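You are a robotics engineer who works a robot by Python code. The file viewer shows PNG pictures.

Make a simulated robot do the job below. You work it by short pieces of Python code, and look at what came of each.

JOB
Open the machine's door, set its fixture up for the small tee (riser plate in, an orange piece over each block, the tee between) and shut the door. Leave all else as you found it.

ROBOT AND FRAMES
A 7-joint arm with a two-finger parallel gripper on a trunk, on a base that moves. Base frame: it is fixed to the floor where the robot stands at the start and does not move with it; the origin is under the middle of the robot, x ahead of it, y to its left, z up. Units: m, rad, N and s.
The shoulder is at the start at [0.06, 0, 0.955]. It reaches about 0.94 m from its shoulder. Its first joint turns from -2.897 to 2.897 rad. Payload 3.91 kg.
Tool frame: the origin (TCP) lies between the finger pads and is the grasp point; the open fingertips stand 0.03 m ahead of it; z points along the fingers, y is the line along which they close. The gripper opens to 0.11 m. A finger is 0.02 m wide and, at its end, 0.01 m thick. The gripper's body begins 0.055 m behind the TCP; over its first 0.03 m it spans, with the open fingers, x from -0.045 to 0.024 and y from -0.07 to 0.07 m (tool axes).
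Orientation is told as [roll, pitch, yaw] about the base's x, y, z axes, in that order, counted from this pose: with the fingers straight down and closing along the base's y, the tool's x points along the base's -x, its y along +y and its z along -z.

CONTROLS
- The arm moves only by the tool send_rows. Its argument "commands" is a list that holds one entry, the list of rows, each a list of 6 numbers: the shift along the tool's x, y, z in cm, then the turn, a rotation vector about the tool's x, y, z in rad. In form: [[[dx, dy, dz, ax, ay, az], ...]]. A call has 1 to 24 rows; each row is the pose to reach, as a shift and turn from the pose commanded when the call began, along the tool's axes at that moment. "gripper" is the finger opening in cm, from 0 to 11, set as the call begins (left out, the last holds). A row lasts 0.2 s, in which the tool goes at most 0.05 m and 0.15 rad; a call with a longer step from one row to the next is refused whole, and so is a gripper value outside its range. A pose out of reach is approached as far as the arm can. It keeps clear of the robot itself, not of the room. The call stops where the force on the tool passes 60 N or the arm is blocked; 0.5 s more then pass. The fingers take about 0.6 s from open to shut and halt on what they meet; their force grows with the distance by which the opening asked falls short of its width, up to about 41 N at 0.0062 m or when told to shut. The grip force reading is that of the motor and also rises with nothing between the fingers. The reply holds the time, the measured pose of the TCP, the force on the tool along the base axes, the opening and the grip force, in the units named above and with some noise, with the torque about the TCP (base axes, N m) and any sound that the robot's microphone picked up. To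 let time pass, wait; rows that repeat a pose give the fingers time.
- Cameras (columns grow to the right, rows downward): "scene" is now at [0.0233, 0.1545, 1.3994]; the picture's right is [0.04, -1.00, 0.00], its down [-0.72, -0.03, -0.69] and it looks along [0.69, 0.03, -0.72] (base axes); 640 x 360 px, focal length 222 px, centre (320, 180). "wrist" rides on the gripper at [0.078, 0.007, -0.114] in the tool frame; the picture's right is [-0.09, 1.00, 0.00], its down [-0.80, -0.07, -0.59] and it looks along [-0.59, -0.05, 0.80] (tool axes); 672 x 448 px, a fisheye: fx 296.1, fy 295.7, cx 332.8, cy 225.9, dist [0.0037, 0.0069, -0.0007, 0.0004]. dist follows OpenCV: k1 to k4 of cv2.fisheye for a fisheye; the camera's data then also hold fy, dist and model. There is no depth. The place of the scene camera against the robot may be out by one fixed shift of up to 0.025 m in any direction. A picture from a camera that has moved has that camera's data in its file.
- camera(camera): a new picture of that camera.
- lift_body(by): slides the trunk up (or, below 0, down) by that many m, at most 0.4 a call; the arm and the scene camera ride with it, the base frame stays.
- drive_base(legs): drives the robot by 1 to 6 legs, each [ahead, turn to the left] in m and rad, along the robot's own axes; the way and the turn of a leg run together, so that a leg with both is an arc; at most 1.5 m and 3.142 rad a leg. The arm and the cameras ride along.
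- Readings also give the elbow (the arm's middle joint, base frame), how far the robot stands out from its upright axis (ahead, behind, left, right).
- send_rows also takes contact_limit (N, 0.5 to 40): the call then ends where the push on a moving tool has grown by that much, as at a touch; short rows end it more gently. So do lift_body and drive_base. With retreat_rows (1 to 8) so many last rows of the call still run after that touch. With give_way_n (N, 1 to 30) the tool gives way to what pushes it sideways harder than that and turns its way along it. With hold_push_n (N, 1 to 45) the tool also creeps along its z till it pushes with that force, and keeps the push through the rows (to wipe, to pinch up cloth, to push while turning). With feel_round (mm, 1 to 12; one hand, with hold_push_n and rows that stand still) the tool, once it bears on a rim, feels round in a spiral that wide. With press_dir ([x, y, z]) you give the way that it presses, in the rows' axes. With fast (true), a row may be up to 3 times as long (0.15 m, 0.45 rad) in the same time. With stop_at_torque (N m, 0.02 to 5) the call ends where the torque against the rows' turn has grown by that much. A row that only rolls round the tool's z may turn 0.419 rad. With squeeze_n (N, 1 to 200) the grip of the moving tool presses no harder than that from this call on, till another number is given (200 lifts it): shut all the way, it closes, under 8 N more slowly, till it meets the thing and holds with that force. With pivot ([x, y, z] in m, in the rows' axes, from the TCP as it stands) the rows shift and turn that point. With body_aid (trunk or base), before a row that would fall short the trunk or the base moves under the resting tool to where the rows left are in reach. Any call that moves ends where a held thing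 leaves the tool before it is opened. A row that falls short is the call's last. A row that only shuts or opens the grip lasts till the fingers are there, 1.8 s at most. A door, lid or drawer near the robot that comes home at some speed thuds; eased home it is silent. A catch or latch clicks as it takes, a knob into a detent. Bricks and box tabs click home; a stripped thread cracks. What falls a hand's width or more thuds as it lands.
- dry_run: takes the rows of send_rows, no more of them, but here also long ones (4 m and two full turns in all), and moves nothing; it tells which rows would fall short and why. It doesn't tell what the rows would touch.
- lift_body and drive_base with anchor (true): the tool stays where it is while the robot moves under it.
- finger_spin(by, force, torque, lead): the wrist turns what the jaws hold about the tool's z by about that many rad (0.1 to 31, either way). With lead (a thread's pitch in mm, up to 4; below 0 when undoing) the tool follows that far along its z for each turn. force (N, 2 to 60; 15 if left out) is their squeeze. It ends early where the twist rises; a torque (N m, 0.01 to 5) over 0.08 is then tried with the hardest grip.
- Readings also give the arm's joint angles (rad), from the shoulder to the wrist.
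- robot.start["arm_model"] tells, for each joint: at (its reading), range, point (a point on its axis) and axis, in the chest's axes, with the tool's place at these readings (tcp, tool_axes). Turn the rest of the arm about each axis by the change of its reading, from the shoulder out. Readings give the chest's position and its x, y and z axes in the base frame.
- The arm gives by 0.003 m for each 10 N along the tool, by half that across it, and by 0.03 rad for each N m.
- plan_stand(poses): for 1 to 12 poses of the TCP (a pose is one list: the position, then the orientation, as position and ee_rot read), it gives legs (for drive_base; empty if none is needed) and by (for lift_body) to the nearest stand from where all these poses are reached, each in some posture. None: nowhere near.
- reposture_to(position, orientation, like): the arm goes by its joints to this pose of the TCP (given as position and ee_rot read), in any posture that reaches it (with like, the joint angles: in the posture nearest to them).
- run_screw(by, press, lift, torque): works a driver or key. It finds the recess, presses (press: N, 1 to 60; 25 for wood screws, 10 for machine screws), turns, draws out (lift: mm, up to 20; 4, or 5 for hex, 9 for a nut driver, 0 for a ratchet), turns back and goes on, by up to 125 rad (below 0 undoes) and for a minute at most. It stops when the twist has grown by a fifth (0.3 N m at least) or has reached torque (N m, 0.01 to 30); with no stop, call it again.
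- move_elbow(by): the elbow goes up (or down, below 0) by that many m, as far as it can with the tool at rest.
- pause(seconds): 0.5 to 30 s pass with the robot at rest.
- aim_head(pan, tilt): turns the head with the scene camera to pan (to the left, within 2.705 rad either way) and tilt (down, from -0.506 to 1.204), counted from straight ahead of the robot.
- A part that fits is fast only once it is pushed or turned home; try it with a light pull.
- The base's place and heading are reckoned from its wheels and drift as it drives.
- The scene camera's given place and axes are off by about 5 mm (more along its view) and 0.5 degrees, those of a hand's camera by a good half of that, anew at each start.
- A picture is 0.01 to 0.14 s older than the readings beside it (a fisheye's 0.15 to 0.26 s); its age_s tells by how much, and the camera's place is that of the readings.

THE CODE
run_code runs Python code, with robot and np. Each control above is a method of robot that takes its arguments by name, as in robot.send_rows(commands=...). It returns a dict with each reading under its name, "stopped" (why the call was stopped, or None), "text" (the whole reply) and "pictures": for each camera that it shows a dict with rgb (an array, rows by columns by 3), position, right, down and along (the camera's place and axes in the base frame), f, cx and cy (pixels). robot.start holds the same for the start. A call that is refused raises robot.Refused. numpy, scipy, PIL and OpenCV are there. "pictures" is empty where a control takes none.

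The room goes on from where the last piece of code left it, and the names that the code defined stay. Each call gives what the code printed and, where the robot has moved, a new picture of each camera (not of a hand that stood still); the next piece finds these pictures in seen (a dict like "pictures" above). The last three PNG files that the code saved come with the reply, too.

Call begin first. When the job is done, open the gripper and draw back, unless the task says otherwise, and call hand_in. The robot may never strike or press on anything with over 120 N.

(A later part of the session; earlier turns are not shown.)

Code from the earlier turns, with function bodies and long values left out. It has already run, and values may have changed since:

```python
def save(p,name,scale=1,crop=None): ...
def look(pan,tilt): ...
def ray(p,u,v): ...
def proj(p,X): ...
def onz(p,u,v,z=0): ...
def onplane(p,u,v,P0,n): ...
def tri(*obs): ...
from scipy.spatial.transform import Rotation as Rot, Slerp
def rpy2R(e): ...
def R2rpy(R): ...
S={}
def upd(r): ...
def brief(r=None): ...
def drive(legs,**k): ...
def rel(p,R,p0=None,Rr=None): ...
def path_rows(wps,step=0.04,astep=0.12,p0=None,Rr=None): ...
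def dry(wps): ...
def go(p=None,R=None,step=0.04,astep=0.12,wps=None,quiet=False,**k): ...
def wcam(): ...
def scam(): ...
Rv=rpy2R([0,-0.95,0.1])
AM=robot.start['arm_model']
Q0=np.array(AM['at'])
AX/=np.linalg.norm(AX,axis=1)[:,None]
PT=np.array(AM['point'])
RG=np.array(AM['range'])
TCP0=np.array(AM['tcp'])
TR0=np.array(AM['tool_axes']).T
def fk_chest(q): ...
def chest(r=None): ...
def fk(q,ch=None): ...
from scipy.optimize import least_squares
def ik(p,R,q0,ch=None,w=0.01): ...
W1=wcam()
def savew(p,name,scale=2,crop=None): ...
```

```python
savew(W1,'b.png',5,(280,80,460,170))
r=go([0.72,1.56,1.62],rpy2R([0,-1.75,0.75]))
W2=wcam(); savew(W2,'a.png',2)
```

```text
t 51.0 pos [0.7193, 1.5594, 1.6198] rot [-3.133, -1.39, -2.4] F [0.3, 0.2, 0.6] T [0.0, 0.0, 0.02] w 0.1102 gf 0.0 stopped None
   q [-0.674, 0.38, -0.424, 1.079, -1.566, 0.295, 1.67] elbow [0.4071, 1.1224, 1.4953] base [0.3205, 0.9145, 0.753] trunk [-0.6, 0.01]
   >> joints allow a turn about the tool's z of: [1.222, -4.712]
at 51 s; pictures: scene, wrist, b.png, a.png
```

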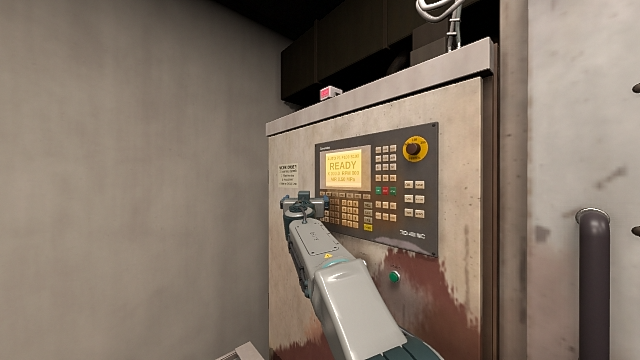

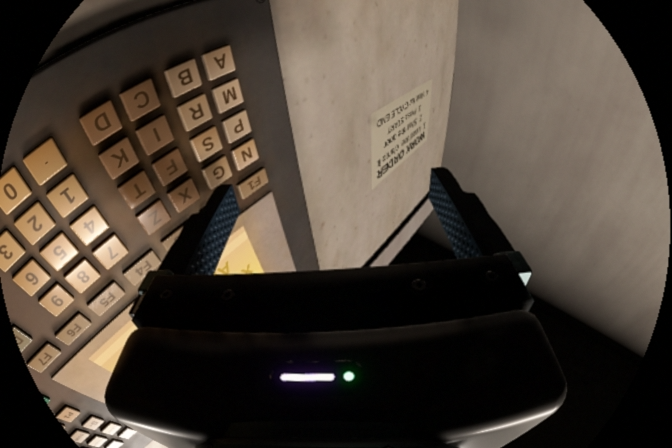

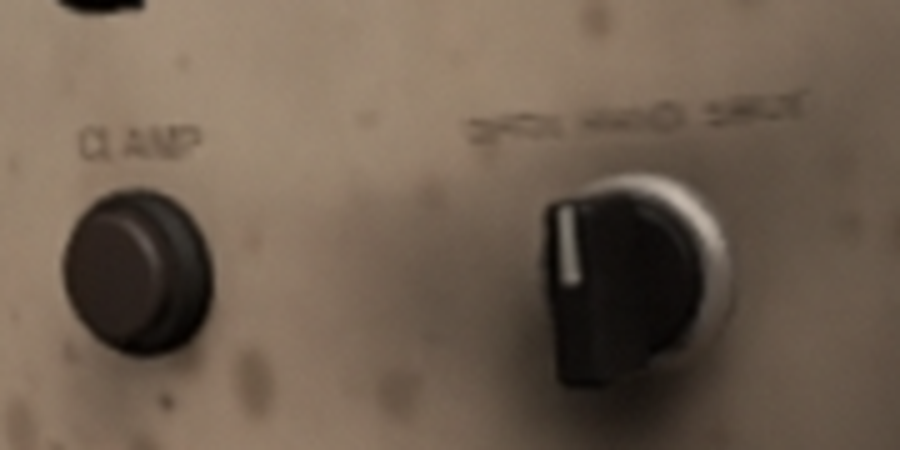

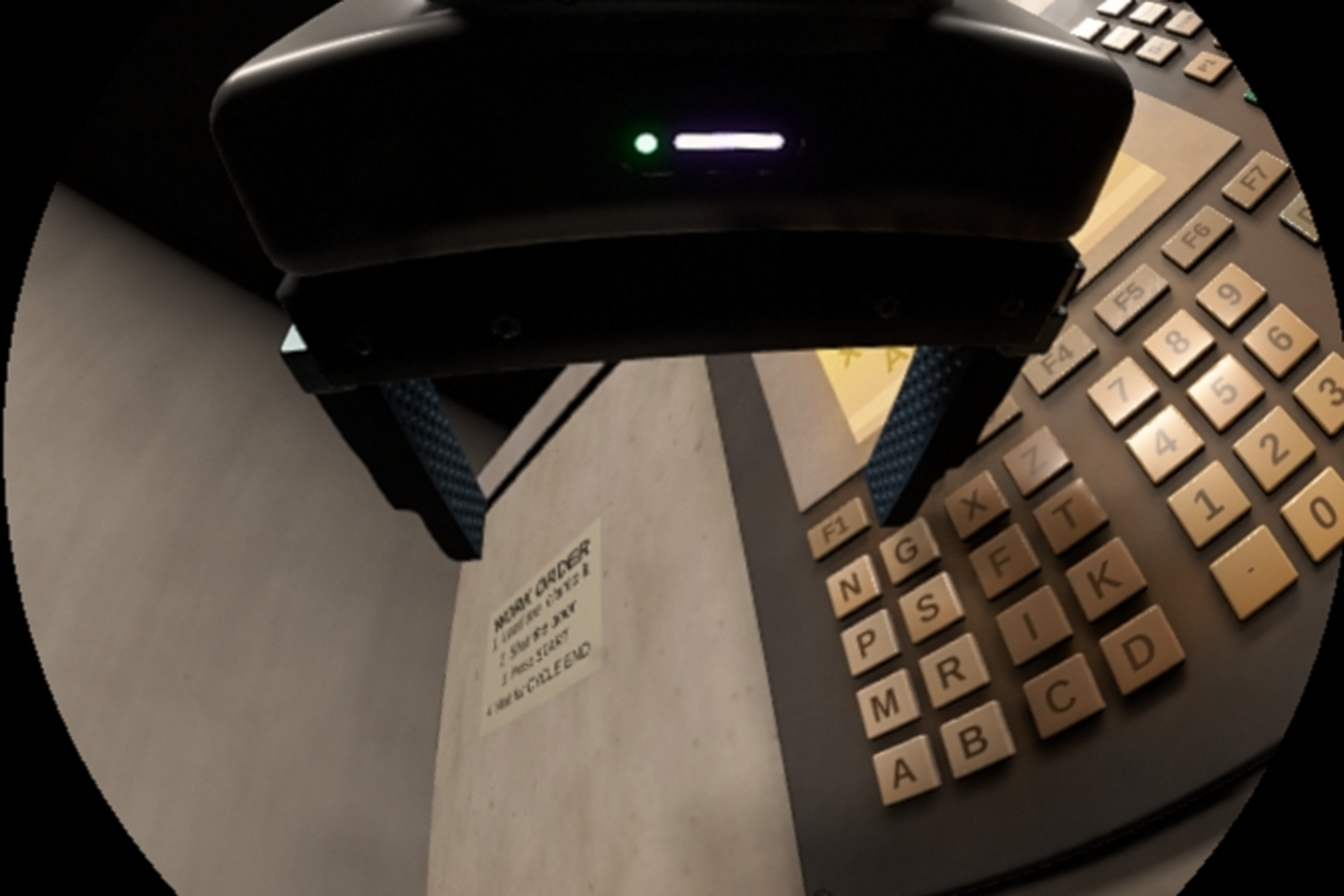

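```python
r=go(wps=[([0.62,1.45,1.52],rpy2R([0,-1.2,0.6])),([0.5,1.35,1.42],rpy2R([0,-0.6,0.75]))])
print(r['stands out'])
r=drive([[-0.28,0]])
print(r['stands out'])
```

```text
t 53.9 pos [0.5007, 1.3516, 1.4204] rot [0.004, -0.603, 0.747] F [-1.0, 0.0, -0.1] T [0.0, 0.0, -0.01] w 0.1102 gf 0.2 stopped None
   q [-0.831, -0.176, -0.138, 1.703, -0.428, 1.155, 0.771] elbow [0.3683, 0.9252, 1.5308] base [0.3205, 0.9145, 0.753] trunk [-0.6, 0.01]
   >> joints allow a turn about the tool's z of: [2.269, -3.84]
[0.454, 0.25, 0.268, 0.258]
t 56.1 pos [0.2905, 1.1568, 1.4217] rot [0.001, -0.599, 0.753] F [0.2, 0.0, -0.2] T [-0.03, -0.06, -0.01] w 0.1102 gf 0.1 stopped None
   q [-0.829, -0.173, -0.138, 1.698, -0.424, 1.161, 0.768] elbow [0.1632, 0.7344, 1.5341] base [0.1118, 0.722, 0.752] trunk [-0.598, 0.012]
[0.453, 0.251, 0.268, 0.258]
at 56 s; pictures: scene, wrist
```

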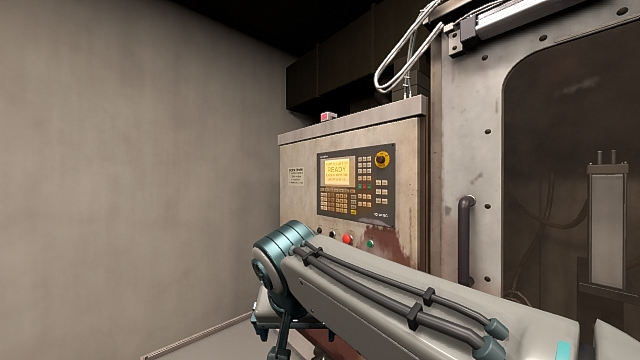

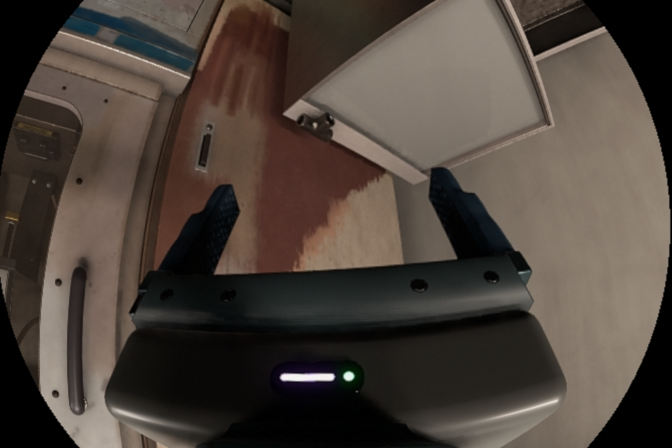

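```python
r=drive([[0,-0.86]])
D1=look(0.1,0.3); DW1=wcam()
save(D1,'a.png',2); savew(DW1,'b.png',2)
```

```text
t 58.9 pos [0.5628, 0.863, 1.4229] rot [0.0, -0.598, -0.127] F [0.5, 0.1, -0.6] T [0.02, -0.01, -0.02] w 0.1102 gf 0.1 stopped None
   q [-0.829, -0.173, -0.138, 1.693, -0.424, 1.164, 0.766] elbow [0.154, 0.6898, 1.5356] base [0.1113, 0.7235, -0.129] trunk [-0.598, 0.012]
at 60 s; pictures: scene, wrist, a.png, b.png
```

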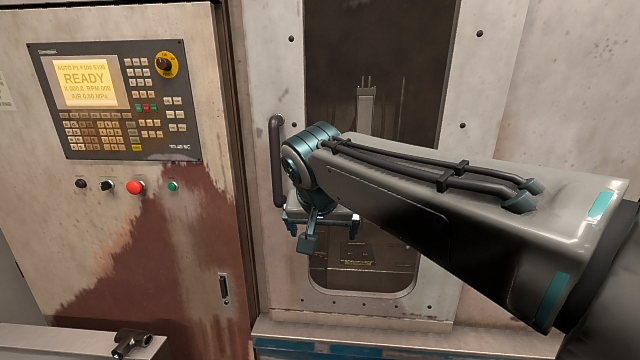

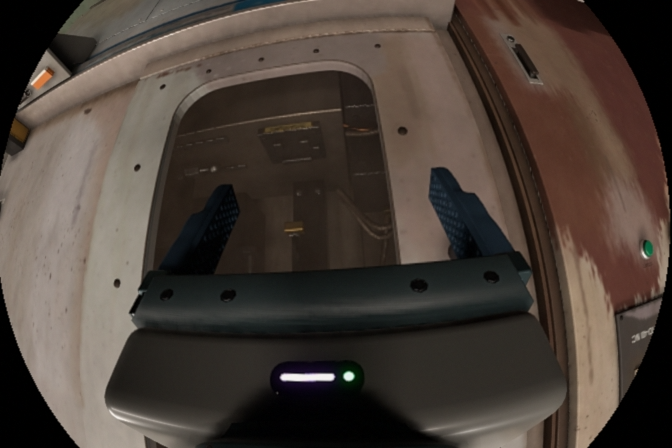

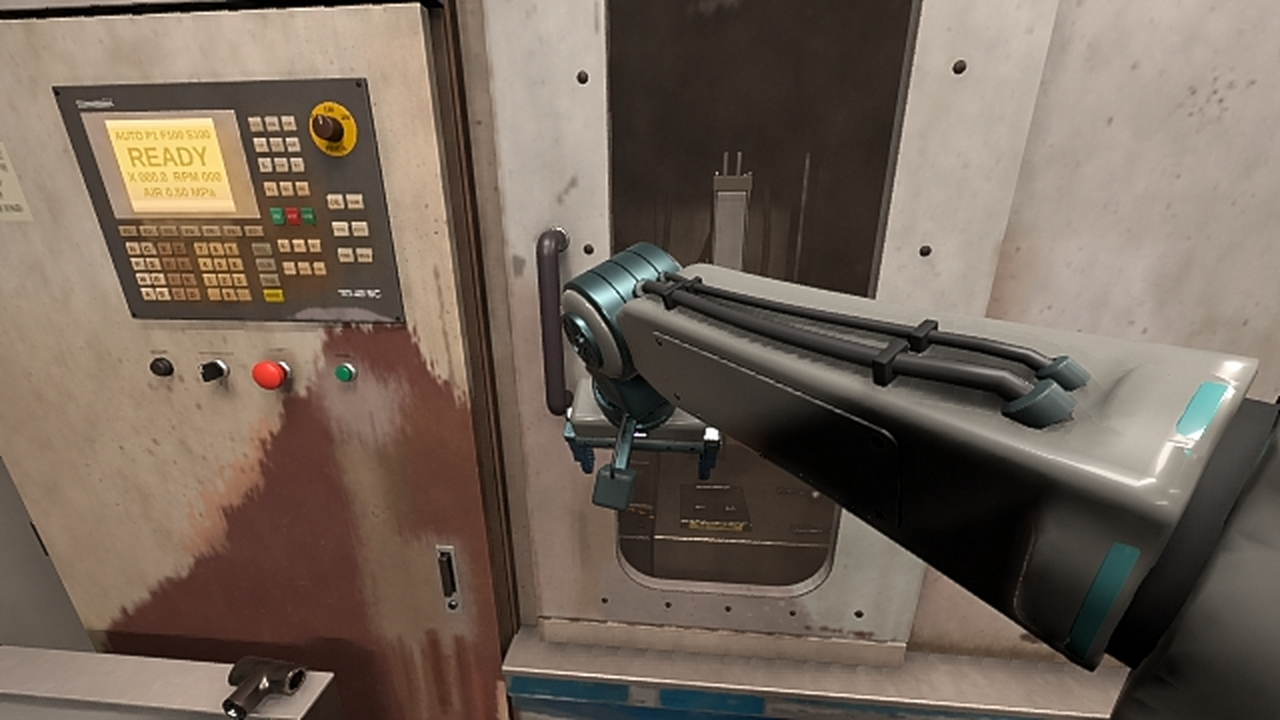

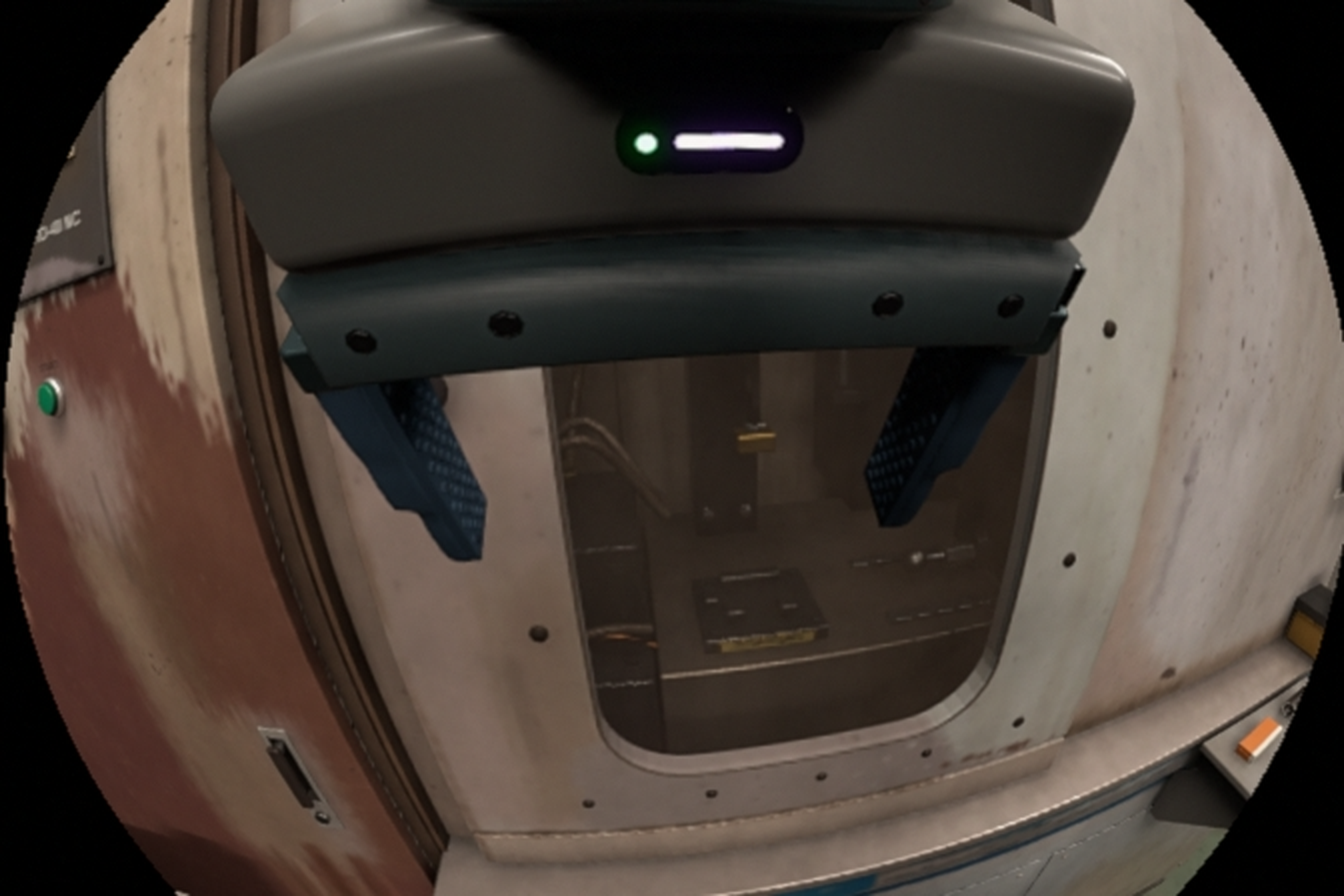

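```python
Rh=rpy2R([0,-np.pi/2,-0.125])
Rh2=rpy2R([0,-1.15,-0.125])
dry([([0.58,0.85,1.48],Rh2),([0.62,1.02,1.5],Rh2),([0.62,1.02,1.5],Rh),([0.79,1.0,1.5],Rh),([0.72,0.4,1.5],Rh)])
go([0.58,0.80,1.48],Rh2); H1=wcam()
go([0.62,1.04,1.48],Rh2); H2=wcam()
save(H1,'a.png',2); save(H2,'b.png',2)
```

```text
every row is in reach
t 61.6 pos [0.5802, 0.801, 1.48] rot [0.011, -1.15, -0.131] F [0.7, 0.1, 0.1] T [0.0, 0.03, 0.02] w 0.1102 gf 0.0 stopped None
   q [-0.663, -0.372, -0.052, 1.937, -0.922, 0.728, 1.04] elbow [0.0829, 0.6577, 1.5208] base [0.1113, 0.7235, -0.128] trunk [-0.598, 0.012]
   >> joints allow a turn about the tool's z of: [2.618, -4.189]
t 64.3 pos [0.6199, 1.0368, 1.4818] rot [-0.001, -1.151, -0.128] F [0.4, 0.8, 0.6] T [0.01, -0.01, 0.01] w 0.1102 gf 0.1 stopped None
   q [-0.761, 0.134, 0.335, 1.447, -1.152, 1.136, 1.365] elbow [0.2347, 0.7737, 1.5251] base [0.1113, 0.7235, -0.128] trunk [-0.598, 0.012]
   >> joints allow a turn about the tool's z of: [1.571, -4.363]
at 64 s; pictures: scene, wrist, a.png, b.png
```

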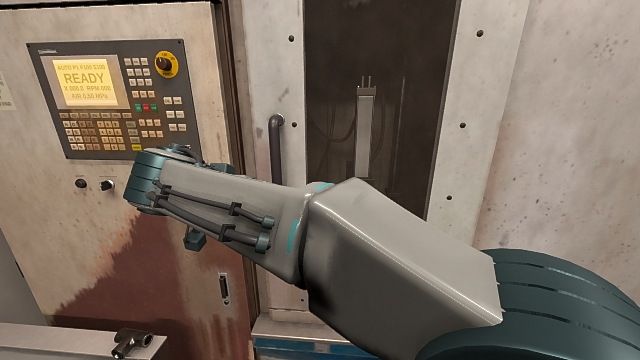

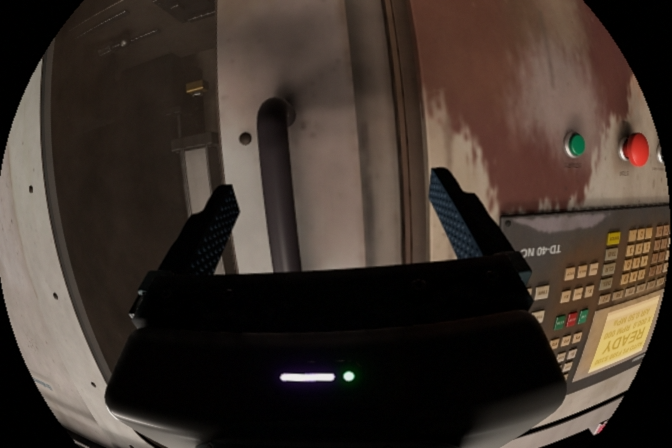

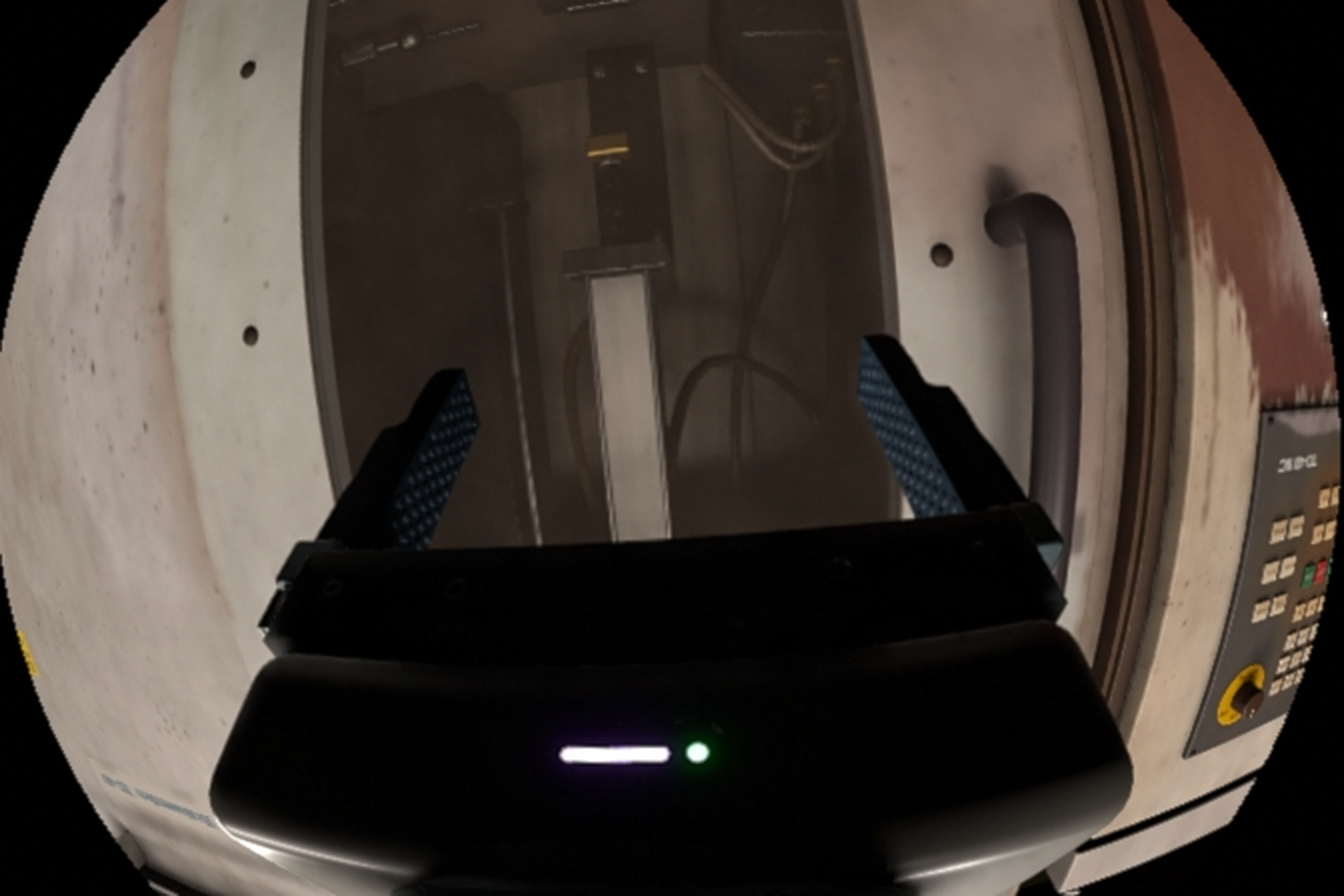

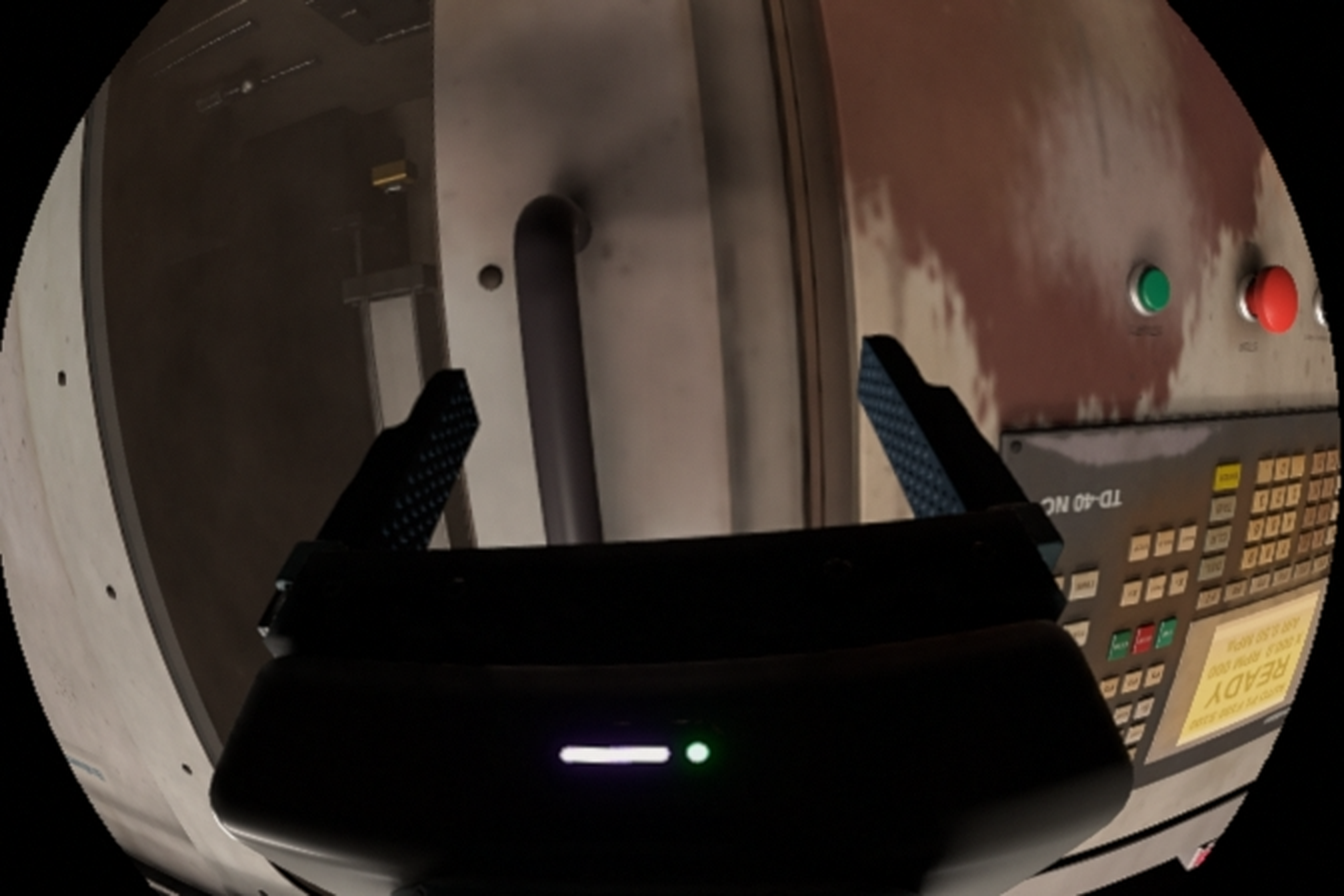

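```python
def t2(pa,a,pb,b,s=2): return tri((pa,a[0]/s,a[1]/s),(pb,b[0]/s,b[1]/s))
sA=t2(H1,(941,255),H2,(490,277)); sB=t2(H1,(251,335),H2,(62,378)); print(sA,sB)
d=sA[0]-sB[0]; print(np.arctan2(d[0],d[1]))
print('pad',t2(H1,(608,146),H2,(391,175)))
# bar: vertical line -> intersect horizontal bearings
def bearing(p,u,v):
    o,d=ray(p,u,v); return o[:2],d[:2]/np.linalg.norm(d[:2])
def isect(a,b):
    t=np.linalg.solve(np.c_[a[1],-b[1]],b[0]-a[0]); return a[0]+a[1]*t[0]
print('bar',isect(bearing(H1,1056/2,400/2),bearing(H2,559/2,400/2)))
e1=bearing(H2,527/2,400/2);e2=bearing(H2,591/2,400/2); print('ang',np.arccos(e1[1]@e2[1]),e1[0])
print(t2(H1,(1004,224),H2,(565,226)))
print(tri((H1,941/2,255/2),(DW1,(1343-440)/2,(895-390)/2))[0])
print(tri((H1,251/2,335/2),(DW1,(1343-1109)/2,(895-328)/2)), tri((H1,248/2,69/2),(DW1,(1343-1069)/2,(895-560)/2)))
```

```text
(array([0.771 , 0.9267, 1.4233]), [0.0008, 0.0008]) (array([0.7259, 0.51  , 1.424 ]), [0.0014, 0.0014])
0.10775580240339606
pad (array([1.0361, 0.6869, 1.2597]), [0.0023, 0.0023])
bar [0.7282 0.974 ]
ang 0.10785568245352638 [0.4878 1.0621]
(array([0.7749, 0.9686, 1.4035]), [0.002, 0.002])
[0.8052 0.9534 1.4088]
(array([0.7097, 0.5302, 1.4252]), [0.0024, 0.0024]) (array([0.7246, 0.5132, 1.2343]), [0.0036, 0.0036])
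at 64 s; pictures: none, as the robot has not moved
```

```python
YAW=-0.115
N=np.array([np.cos(YAW),np.sin(YAW),0]); L=np.array([-np.sin(YAW),np.cos(YAW),0]); Z=np.array([0,0,1.])
Rh=rpy2R([0,-np.pi/2,YAW])
HB=np.array([0.7282,0.974,1.50])
go(HB-0.09*N,Rh,gripper=7)
dry([(HB,Rh),(HB-0.3*L,Rh),(HB-0.62*L,Rh)])
H3=wcam(); print(proj(H3,[HB,HB+0.05*Z,HB-0.05*Z]))
```

```text
t 65.6 pos [0.6391, 0.9867, 1.4993] rot [-1.028, -1.566, 0.914] F [0.9, -0.4, 0.3] T [0.01, -0.01, 0.0] w 0.07 gf 0.0 stopped None
   q [-0.714, 0.021, 0.26, 1.758, -1.716, 0.979, 1.819] elbow [0.2049, 0.7468, 1.5341] base [0.1113, 0.7235, -0.128] trunk [-0.598, 0.012]
   >> joints allow a turn about the tool's z of: [1.047, -4.712]
every row is in reach
[[330.5421 150.6909]
 [336.0331 208.2158]
 [323.8885  82.6852]]
at 66 s; pictures: scene, wrist
```

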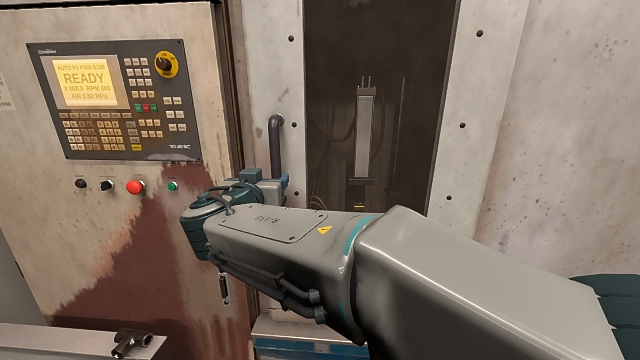

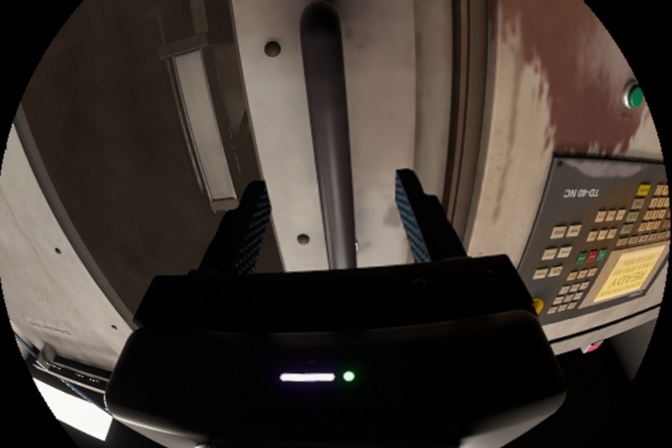

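```python
def grip(w,n=1,**k):
    r=upd(robot.send_rows(commands=[[[0,0,0,0,0,0]]*n],gripper=w,**k)); brief(r); return r
go(HB,Rh,step=0.02,contact_limit=8)
grip(0,3)
```

```text
t 70.5 pos [0.7292, 0.9744, 1.5006] rot [-1.313, -1.566, 1.2] F [-0.2, 0.9, -0.3] T [-0.02, 0.01, -0.02] w 0.07 gf 0.1 stopped None
   q [-0.632, 0.173, 0.199, 1.576, -1.765, 0.838, 1.803] elbow [0.2584, 0.7673, 1.5209] base [0.1113, 0.7235, -0.128] trunk [-0.598, 0.012]
   >> joints allow a turn about the tool's z of: [1.047, -4.712]
t 71.6 pos [0.7301, 0.9751, 1.4996] rot [0.666, -1.568, -0.78] F [0.7, 5.1, 0.6] T [-0.02, -0.02, -0.12] w 0.0269 gf 41.1 stopped None
   q [-0.632, 0.175, 0.199, 1.574, -1.761, 0.836, 1.806] elbow [0.256, 0.7711, 1.5213] base [0.1113, 0.7235, -0.128] trunk [-0.598, 0.012]
   >> mean force: [0.91, 3.61, 0.54]
   >> joints allow a turn about the tool's z of: [1.047, -4.712]
at 72 s; pictures: scene, wrist
```

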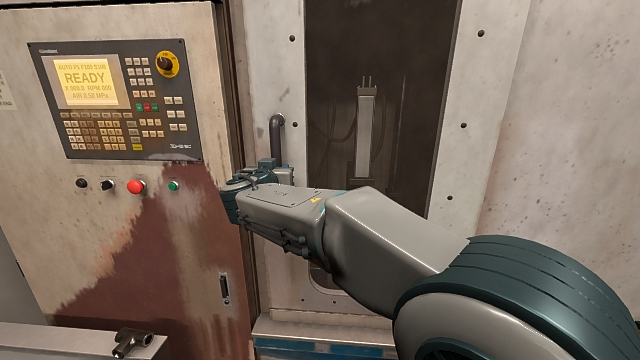

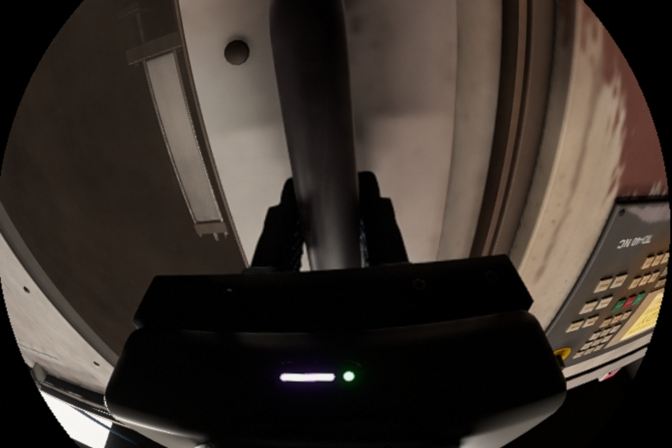

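```python
Hclosed=S['p'].copy()
go(S['p']-0.04*L,Rh,step=0.005,contact_limit=35)
```

```text
t 73.8 pos [0.7252, 0.9398, 1.5] rot [3.027, -1.571, -3.13] F [4.2, 10.9, 5.6] T [-0.06, 0.15, 0.18] w 0.0269 gf 41.1 stopped None
   q [-0.583, 0.101, 0.171, 1.663, -1.798, 0.756, 1.857] elbow [0.2398, 0.755, 1.5281] base [0.1112, 0.7235, -0.128] trunk [-0.598, 0.012]
   >> joints allow a turn about the tool's z of: [1.047, -4.887]
at 74 s; pictures: scene, wrist
```

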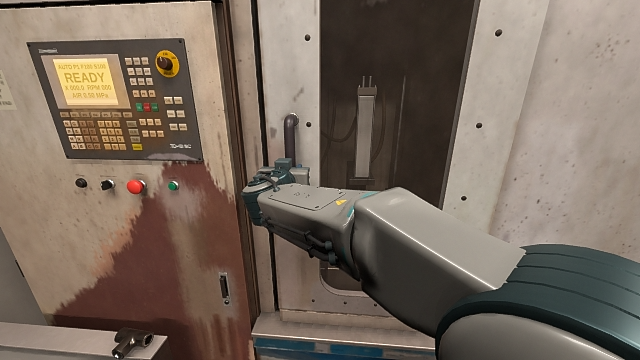

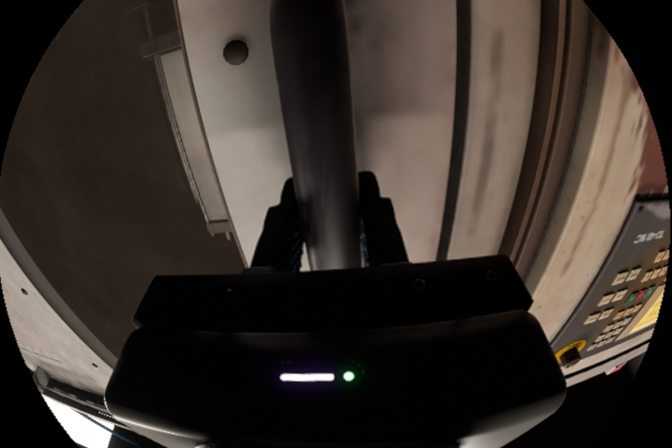

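```python
for i in range(3):
    r=go(S['p']-0.12*L,S['R'],step=0.01,give_way_n=8,contact_limit=30)
    d=S['p']-Hclosed; print('slid',d@L,d@N,d[2])
    if r['stopped']: break
```

```text
t 79.1 pos [0.7127, 0.825, 1.5006] rot [-1.083, -1.566, 0.989] F [-2.4, 12.0, -11.5] T [0.19, -0.02, 0.23] w 0.027 gf 41.3 stopped None
   q [-0.442, -0.077, 0.042, 1.859, -1.976, 0.492, 2.026] elbow [0.1819, 0.7177, 1.535] base [0.1112, 0.7235, -0.128] trunk [-0.598, 0.012]
   >> joints allow a turn about the tool's z of: [0.873, -5.061]
slid -0.15110514950361356 -6.15913191783839e-05 0.0009999999999998899
t 84.4 pos [0.6999, 0.7094, 1.5002] rot [-0.381, -1.566, 0.287] F [5.2, 17.5, -4.5] T [0.02, -0.06, 0.15] w 0.0268 gf 40.7 stopped None
   q [-0.445, -0.178, -0.248, 1.953, -2.468, 0.272, 2.443] elbow [0.1472, 0.6933, 1.5345] base [0.1113, 0.7235, -0.126] trunk [-0.598, 0.012]
   >> joints allow a turn about the tool's z of: [2.269, -5.934]
slid -0.2674103441817757 0.0004876726199071475 0.0005999999999999339
t 89.8 pos [0.6882, 0.5907, 1.4998] rot [-0.585, -1.568, 0.491] F [10.7, 19.3, -1.4] T [0.07, 0.15, 0.08] w 0.0268 gf 40.5 stopped None
   q [-1.0, -0.335, -0.946, 1.944, -2.876, 0.192, 2.613] elbow [0.1295, 0.6137, 1.5197] base [0.1113, 0.7235, -0.126] trunk [-0.598, 0.012]
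   >> joints allow a turn about the tool's z of: [2.269, -5.585]
slid -0.386668841334079 0.0024853855557587885 0.00019999999999997797
at 90 s; pictures: scene, wrist
```

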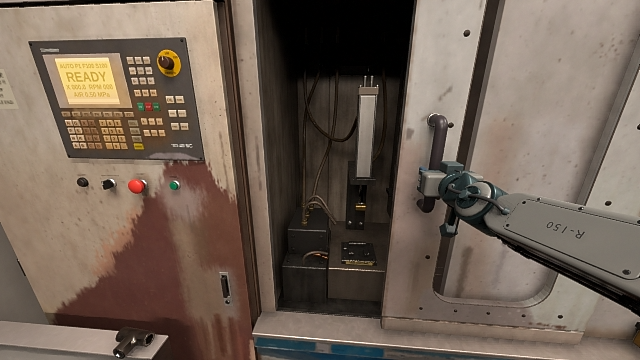

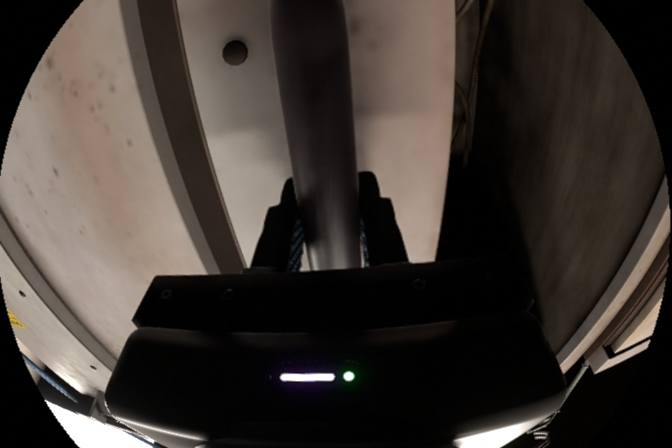

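```python
dry([(S['p']-k*0.03*L,S['R']) for k in range(1,9)])
q=np.array(S['r']['joint angles'])
for k in range(1,9):
    q,e=ik(S['p']-k*0.03*L,S['R'],q); print(q,round(e,4))
```

```text
every row is in reach
[-1.0936 -0.3993 -1.0504  1.9161 -2.8423  0.1617  2.5036] 0.0
[-1.1538 -0.4597 -1.1268  1.89   -2.8423  0.1315  2.4343] 0.0
[-1.1967 -0.5156 -1.1872  1.8573 -2.8422  0.0953  2.3705] 0.0
[-1.2299 -0.5665 -1.2388  1.818  -2.8423  0.0536  2.3126] 0.0
[-1.258  -0.6122 -1.2858  1.772  -2.8423  0.0071  2.2602] 0.0
[-1.2841 -0.653  -1.3305  1.7194 -2.8423 -0.0438  2.2134] 0.0
[-1.3102 -0.6893 -1.3747  1.6598 -2.8423 -0.0987  2.1718] 0.0
[-1.338  -0.7216 -1.4196  1.593  -2.8423 -0.1573  2.1353] 0.0
at 90 s; pictures: scene, wrist
```

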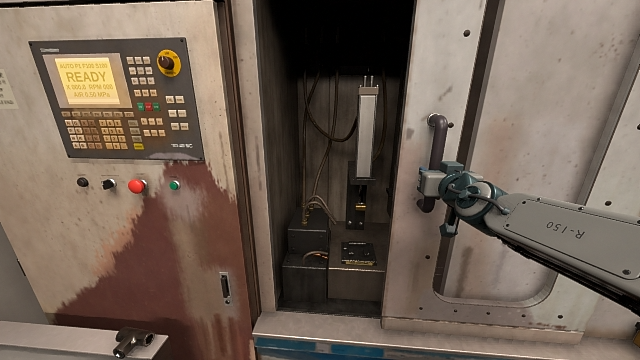

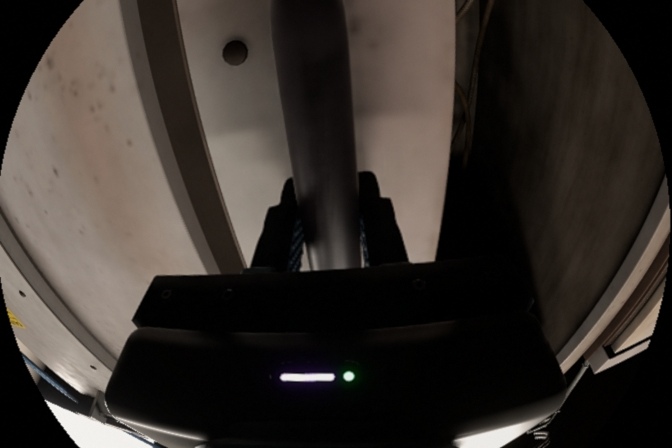

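```python
YAW=-0.105
N=np.array([np.cos(YAW),np.sin(YAW),0]); L=np.array([-np.sin(YAW),np.cos(YAW),0])
for i in range(3):
    r=go(S['p']-0.08*L+0.001*N,S['R'],step=0.008,give_way_n=8,contact_limit=20)
    d=S['p']-Hclosed; print('slid',d@L,d@N,d[2])
    if r['stopped']: break
```

```text
t 93.5 pos [0.6803, 0.5173, 1.5006] rot [-0.475, -1.567, 0.388] F [8.4, 27.2, -4.8] T [0.06, -0.21, -0.27] w 0.0268 gf 40.8 stopped None
   q [-1.185, -0.496, -1.168, 1.878, -2.873, 0.113, 2.424] elbow [0.1228, 0.5498, 1.4944] base [0.1113, 0.7236, -0.122] trunk [-0.598, 0.012]
   >> joints allow a turn about the tool's z of: [2.269, -5.411]
slid -0.46049809223394045 -0.0015450077350127294 0.0009999999999998899
t 96.0 pos [0.6788, 0.5085, 1.4959] rot [1.135, -1.557, -1.181] F [1.7, 48.9, 13.9] T [-0.57, 0.25, -0.34] w 0.0268 gf 41.5 stopped stopped in row 8: the force on the tool changed by as much as was asked; the commanded pose now lies on the row's line, as far along as the tool got
   q [-1.309, -0.723, -1.333, 1.77, -2.883, -0.016, 2.258] elbow [0.119, 0.4729, 1.4423] base [0.114, 0.7208, -0.104] trunk [-0.599, 0.011]
   >> joints allow a turn about the tool's z of: [2.269, -5.236]
   >> stopped in row 8: the force on the tool changed by as much as was asked; the commanded pose now lies on the row's line, as far along as the tool got
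slid -0.46940683753937057 -0.002114443493441359 -0.0037000000000000366
at 96 s; pictures: scene, wrist
```

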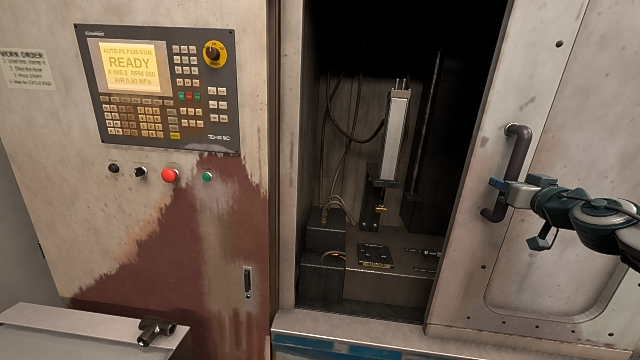

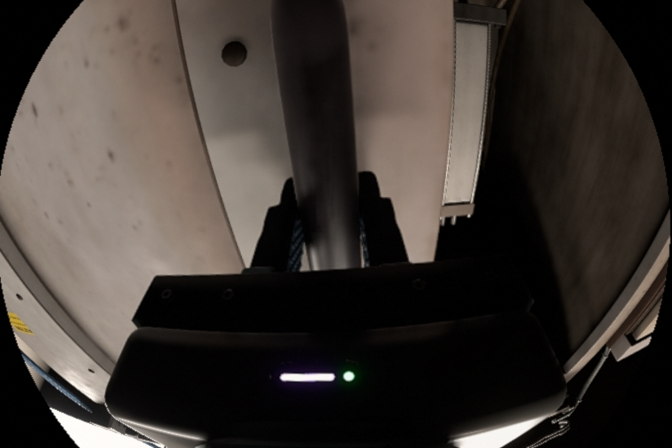

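```python
print(S['r']['text'])
r=upd(robot.send_rows(commands=[[[0,0.3,0,0,0,0],[0,0.6,0,0,0,0],[0,0.7,0,0,0,0],[0,0.7,0,0,0,0]]])); brief()
```

```text
clock: 96.0
position: [0.6788, 0.5085, 1.4959]
ee_rot: [1.135, -1.557, -1.181]
contact_force: [1.7, 48.9, 13.9]
ft_torque: [-0.57, 0.25, -0.34]
grip_width: 0.0268
gripper_force: 41.5
joint angles: [-1.309, -0.723, -1.333, 1.77, -2.883, -0.016, 2.258]
elbow: [0.119, 0.4729, 1.4423]
joints allow a turn about the tool's z of: [2.269, -5.236]
trunk travel left (down, up): [-0.599, 0.011]
robot x, y, heading: [0.114, 0.7208, -0.104]
stands out: [0.617, 0.257, 0.35, 0.258]
chest position: [0.1186, 0.7907, 1.1627]
chest axes: [[0.9946, -0.1034, 0.0016], [0.1033, 0.9928, -0.0606], [0.0047, 0.0605, 0.9982]]
head pan, tilt: [0.098, 0.302]
stopped in row 8: the force on the tool changed by as much as was asked; the commanded pose now lies on the row's line, as far along as the tool got
t 97.5 pos [0.679, 0.5086, 1.4958] rot [0.169, -1.558, -0.221] F [-6.1, -4.7, 0.2] T [-0.01, 0.1, 0.07] w 0.0267 gf 41.0 stopped None
   q [-1.229, -0.534, -1.196, 1.861, -2.77, 0.08, 2.279] elbow [0.123, 0.5381, 1.4895] base [0.1098, 0.7193, -0.111] trunk [-0.599, 0.011]
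   >> joints allow a turn about the tool's z of: [2.269, -5.411]
at 98 s; pictures: scene, wrist
```

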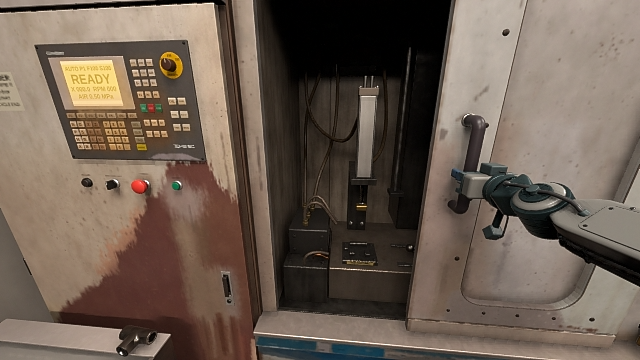

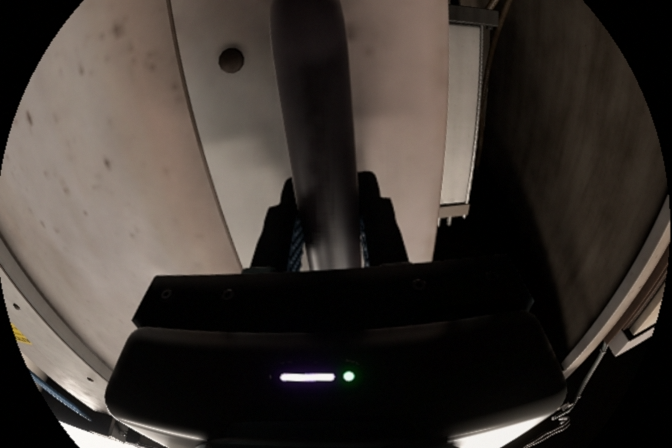

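```python
print(S['r']['chest position'],S['r']['chest axes'])
Hopen=S['p'].copy()
grip(7,2)
go(S['p']-0.10*N,Rh,step=0.025)
print(S['r']['chest position'],S['r']['chest axes'])
p=look(-0.1,0.55); save(p,'a.png',2)
```

```text
[0.1114, 0.7196, 1.1563] [[0.9935, -0.1137, 0.0006], [0.1137, 0.9935, 0.0011], [-0.0007, -0.001, 1.0]]
t 99.7 pos [0.6783, 0.5093, 1.4996] rot [0.049, -1.559, -0.101] F [0.3, 0.8, 0.6] T [-0.04, -0.01, 0.02] w 0.0701 gf 0.1 stopped None
   q [-1.225, -0.539, -1.192, 1.859, -2.766, 0.082, 2.271] elbow [0.1226, 0.5342, 1.4889] base [0.1098, 0.7193, -0.111] trunk [-0.598, 0.012]
   >> mean force: [-0.23, 0.06, -2.55]
   >> joints allow a turn about the tool's z of: [2.269, -5.411]
t 101.1 pos [0.5829, 0.5225, 1.4979] rot [1.125, -1.563, -1.238] F [-0.6, -0.9, -0.1] T [-0.02, 0.02, -0.01] w 0.0701 gf 0.1 stopped None
   q [-0.75, -0.621, -0.792, 2.086, -2.471, 0.089, 2.053] elbow [0.0285, 0.5745, 1.4793] base [0.1099, 0.7193, -0.111] trunk [-0.598, 0.012]
   >> joints allow a turn about the tool's z of: [2.094, -5.411]
[0.1129, 0.7218, 1.1556] [[0.9935, -0.1137, 0.0002], [0.1137, 0.9935, -0.0001], [-0.0002, 0.0001, 1.0]]
at 102 s; pictures: scene, wrist, a.png
```

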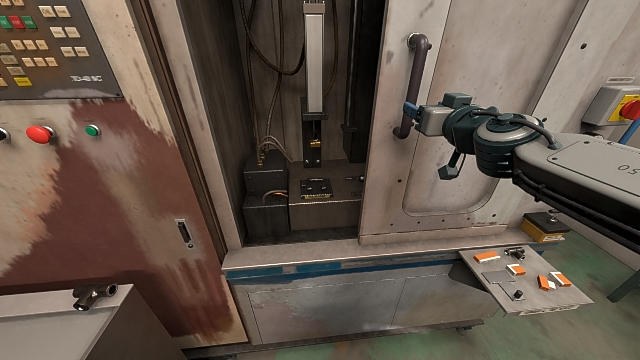

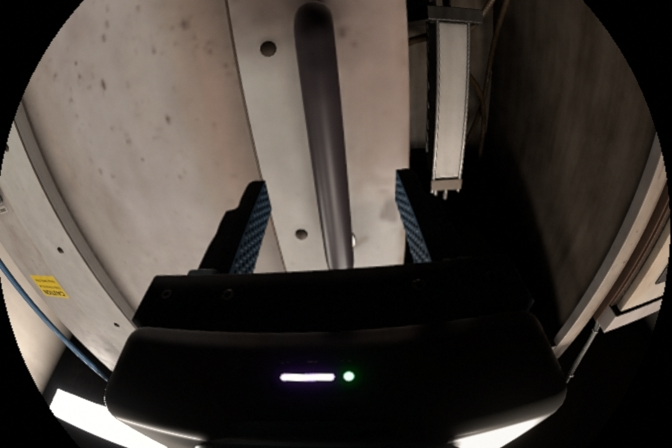

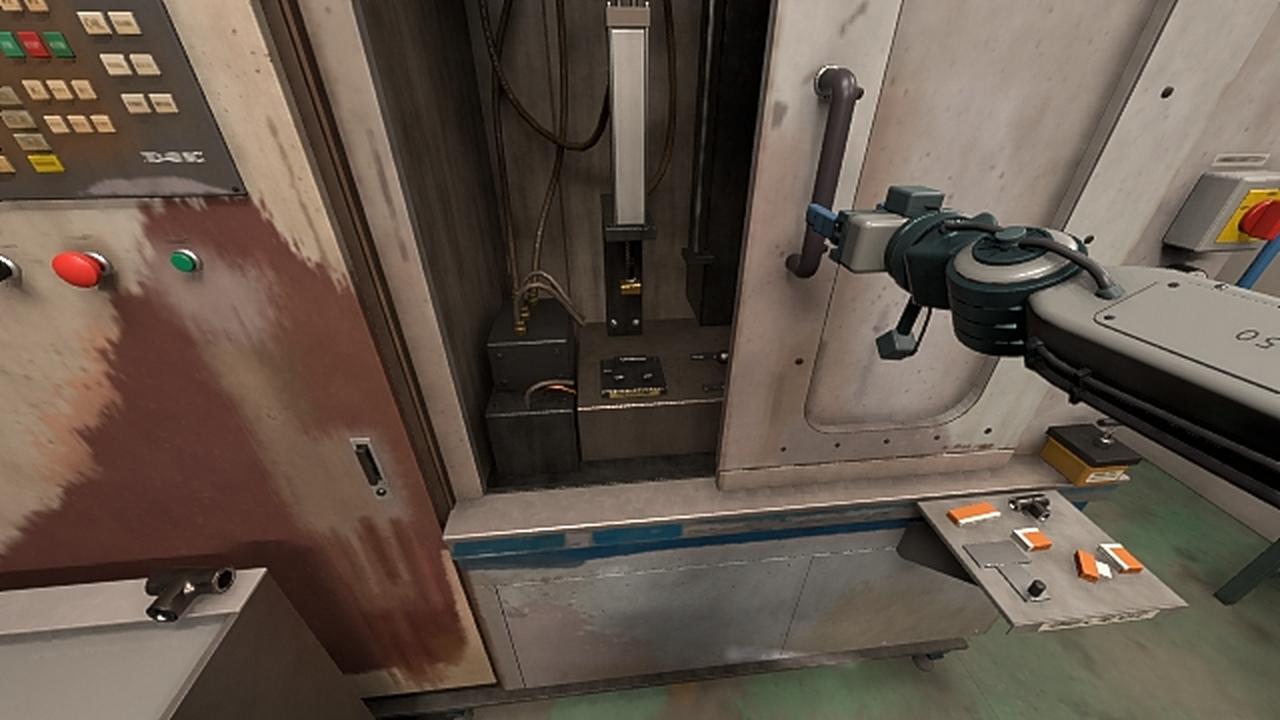

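```python
Rd=rpy2R([0,-0.3,YAW])
dry([([0.52,0.6,1.42],rpy2R([0,-1.1,YAW])),([0.5,0.7,1.3],Rd)])
go(wps=[([0.52,0.6,1.42],rpy2R([0,-1.1,YAW])),([0.5,0.7,1.3],Rd)],gripper=11)
```

```text
every row is in reach
t 106.0 pos [0.5015, 0.7009, 1.3002] rot [0.0, -0.302, -0.107] F [0.8, 0.3, 0.7] T [-0.02, 0.05, 0.0] w 0.1099 gf 0.1 stopped None
   q [-1.183, -0.496, -0.723, 2.089, -0.492, 1.192, 0.6] elbow [0.1227, 0.5635, 1.5027] base [0.1098, 0.7193, -0.111] trunk [-0.598, 0.012]
   >> joints allow a turn about the tool's z of: [2.793, -4.363]
at 106 s; pictures: scene, wrist
```

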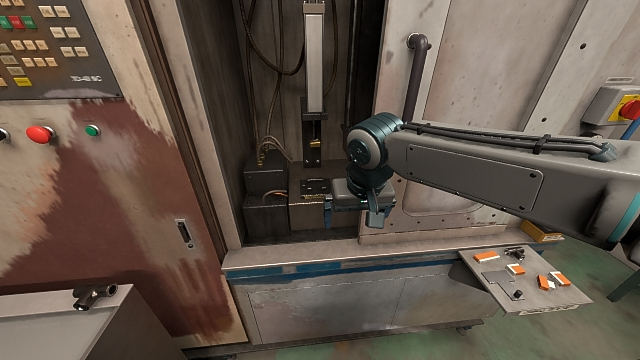

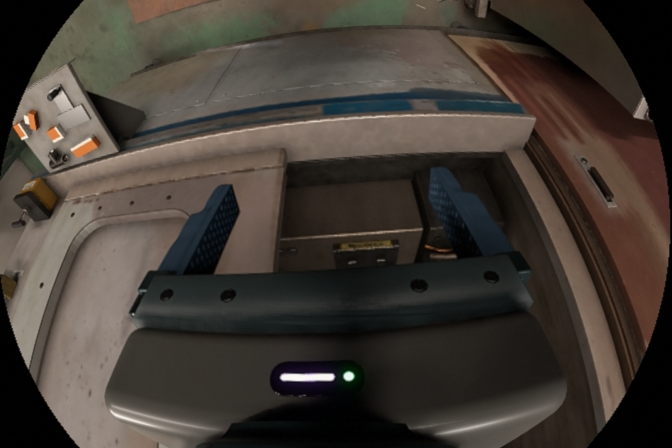

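```python
go([0.62,0.68,1.25],rpy2R([0,-0.75,YAW])); F1=wcam()
go([0.64,0.86,1.25],rpy2R([0,-0.75,YAW-0.15])); F2=wcam()
def bright(im,g=0.6): return (255*(im/255.)**g).astype(np.uint8)
save(bright(F1['rgb']),'a.png',2); save(bright(F2['rgb']),'b.png',2)
```

```text
t 107.9 pos [0.6191, 0.6824, 1.2475] rot [-0.003, -0.746, -0.101] F [0.1, -0.1, -0.2] T [0.02, -0.02, -0.01] w 0.1099 gf 0.2 stopped None
   q [-1.133, -0.25, -0.93, 2.224, -0.782, 0.415, 0.75] elbow [0.1603, 0.6364, 1.5275] base [0.1098, 0.7193, -0.111] trunk [-0.598, 0.012]
   >> joints allow a turn about the tool's z of: [4.014, -4.189]
t 109.4 pos [0.6386, 0.8599, 1.2524] rot [-0.004, -0.755, -0.255] F [0.1, 0.1, 0.2] T [0.02, -0.01, 0.02] w 0.1099 gf 0.1 stopped None
   q [-1.141, 0.044, -0.539, 2.028, -0.829, 0.656, 1.321] elbow [0.2155, 0.7447, 1.5324] base [0.1098, 0.7193, -0.111] trunk [-0.598, 0.012]
   >> joints allow a turn about the tool's z of: [3.316, -4.189]
at 109 s; pictures: scene, wrist, a.png, b.png
```

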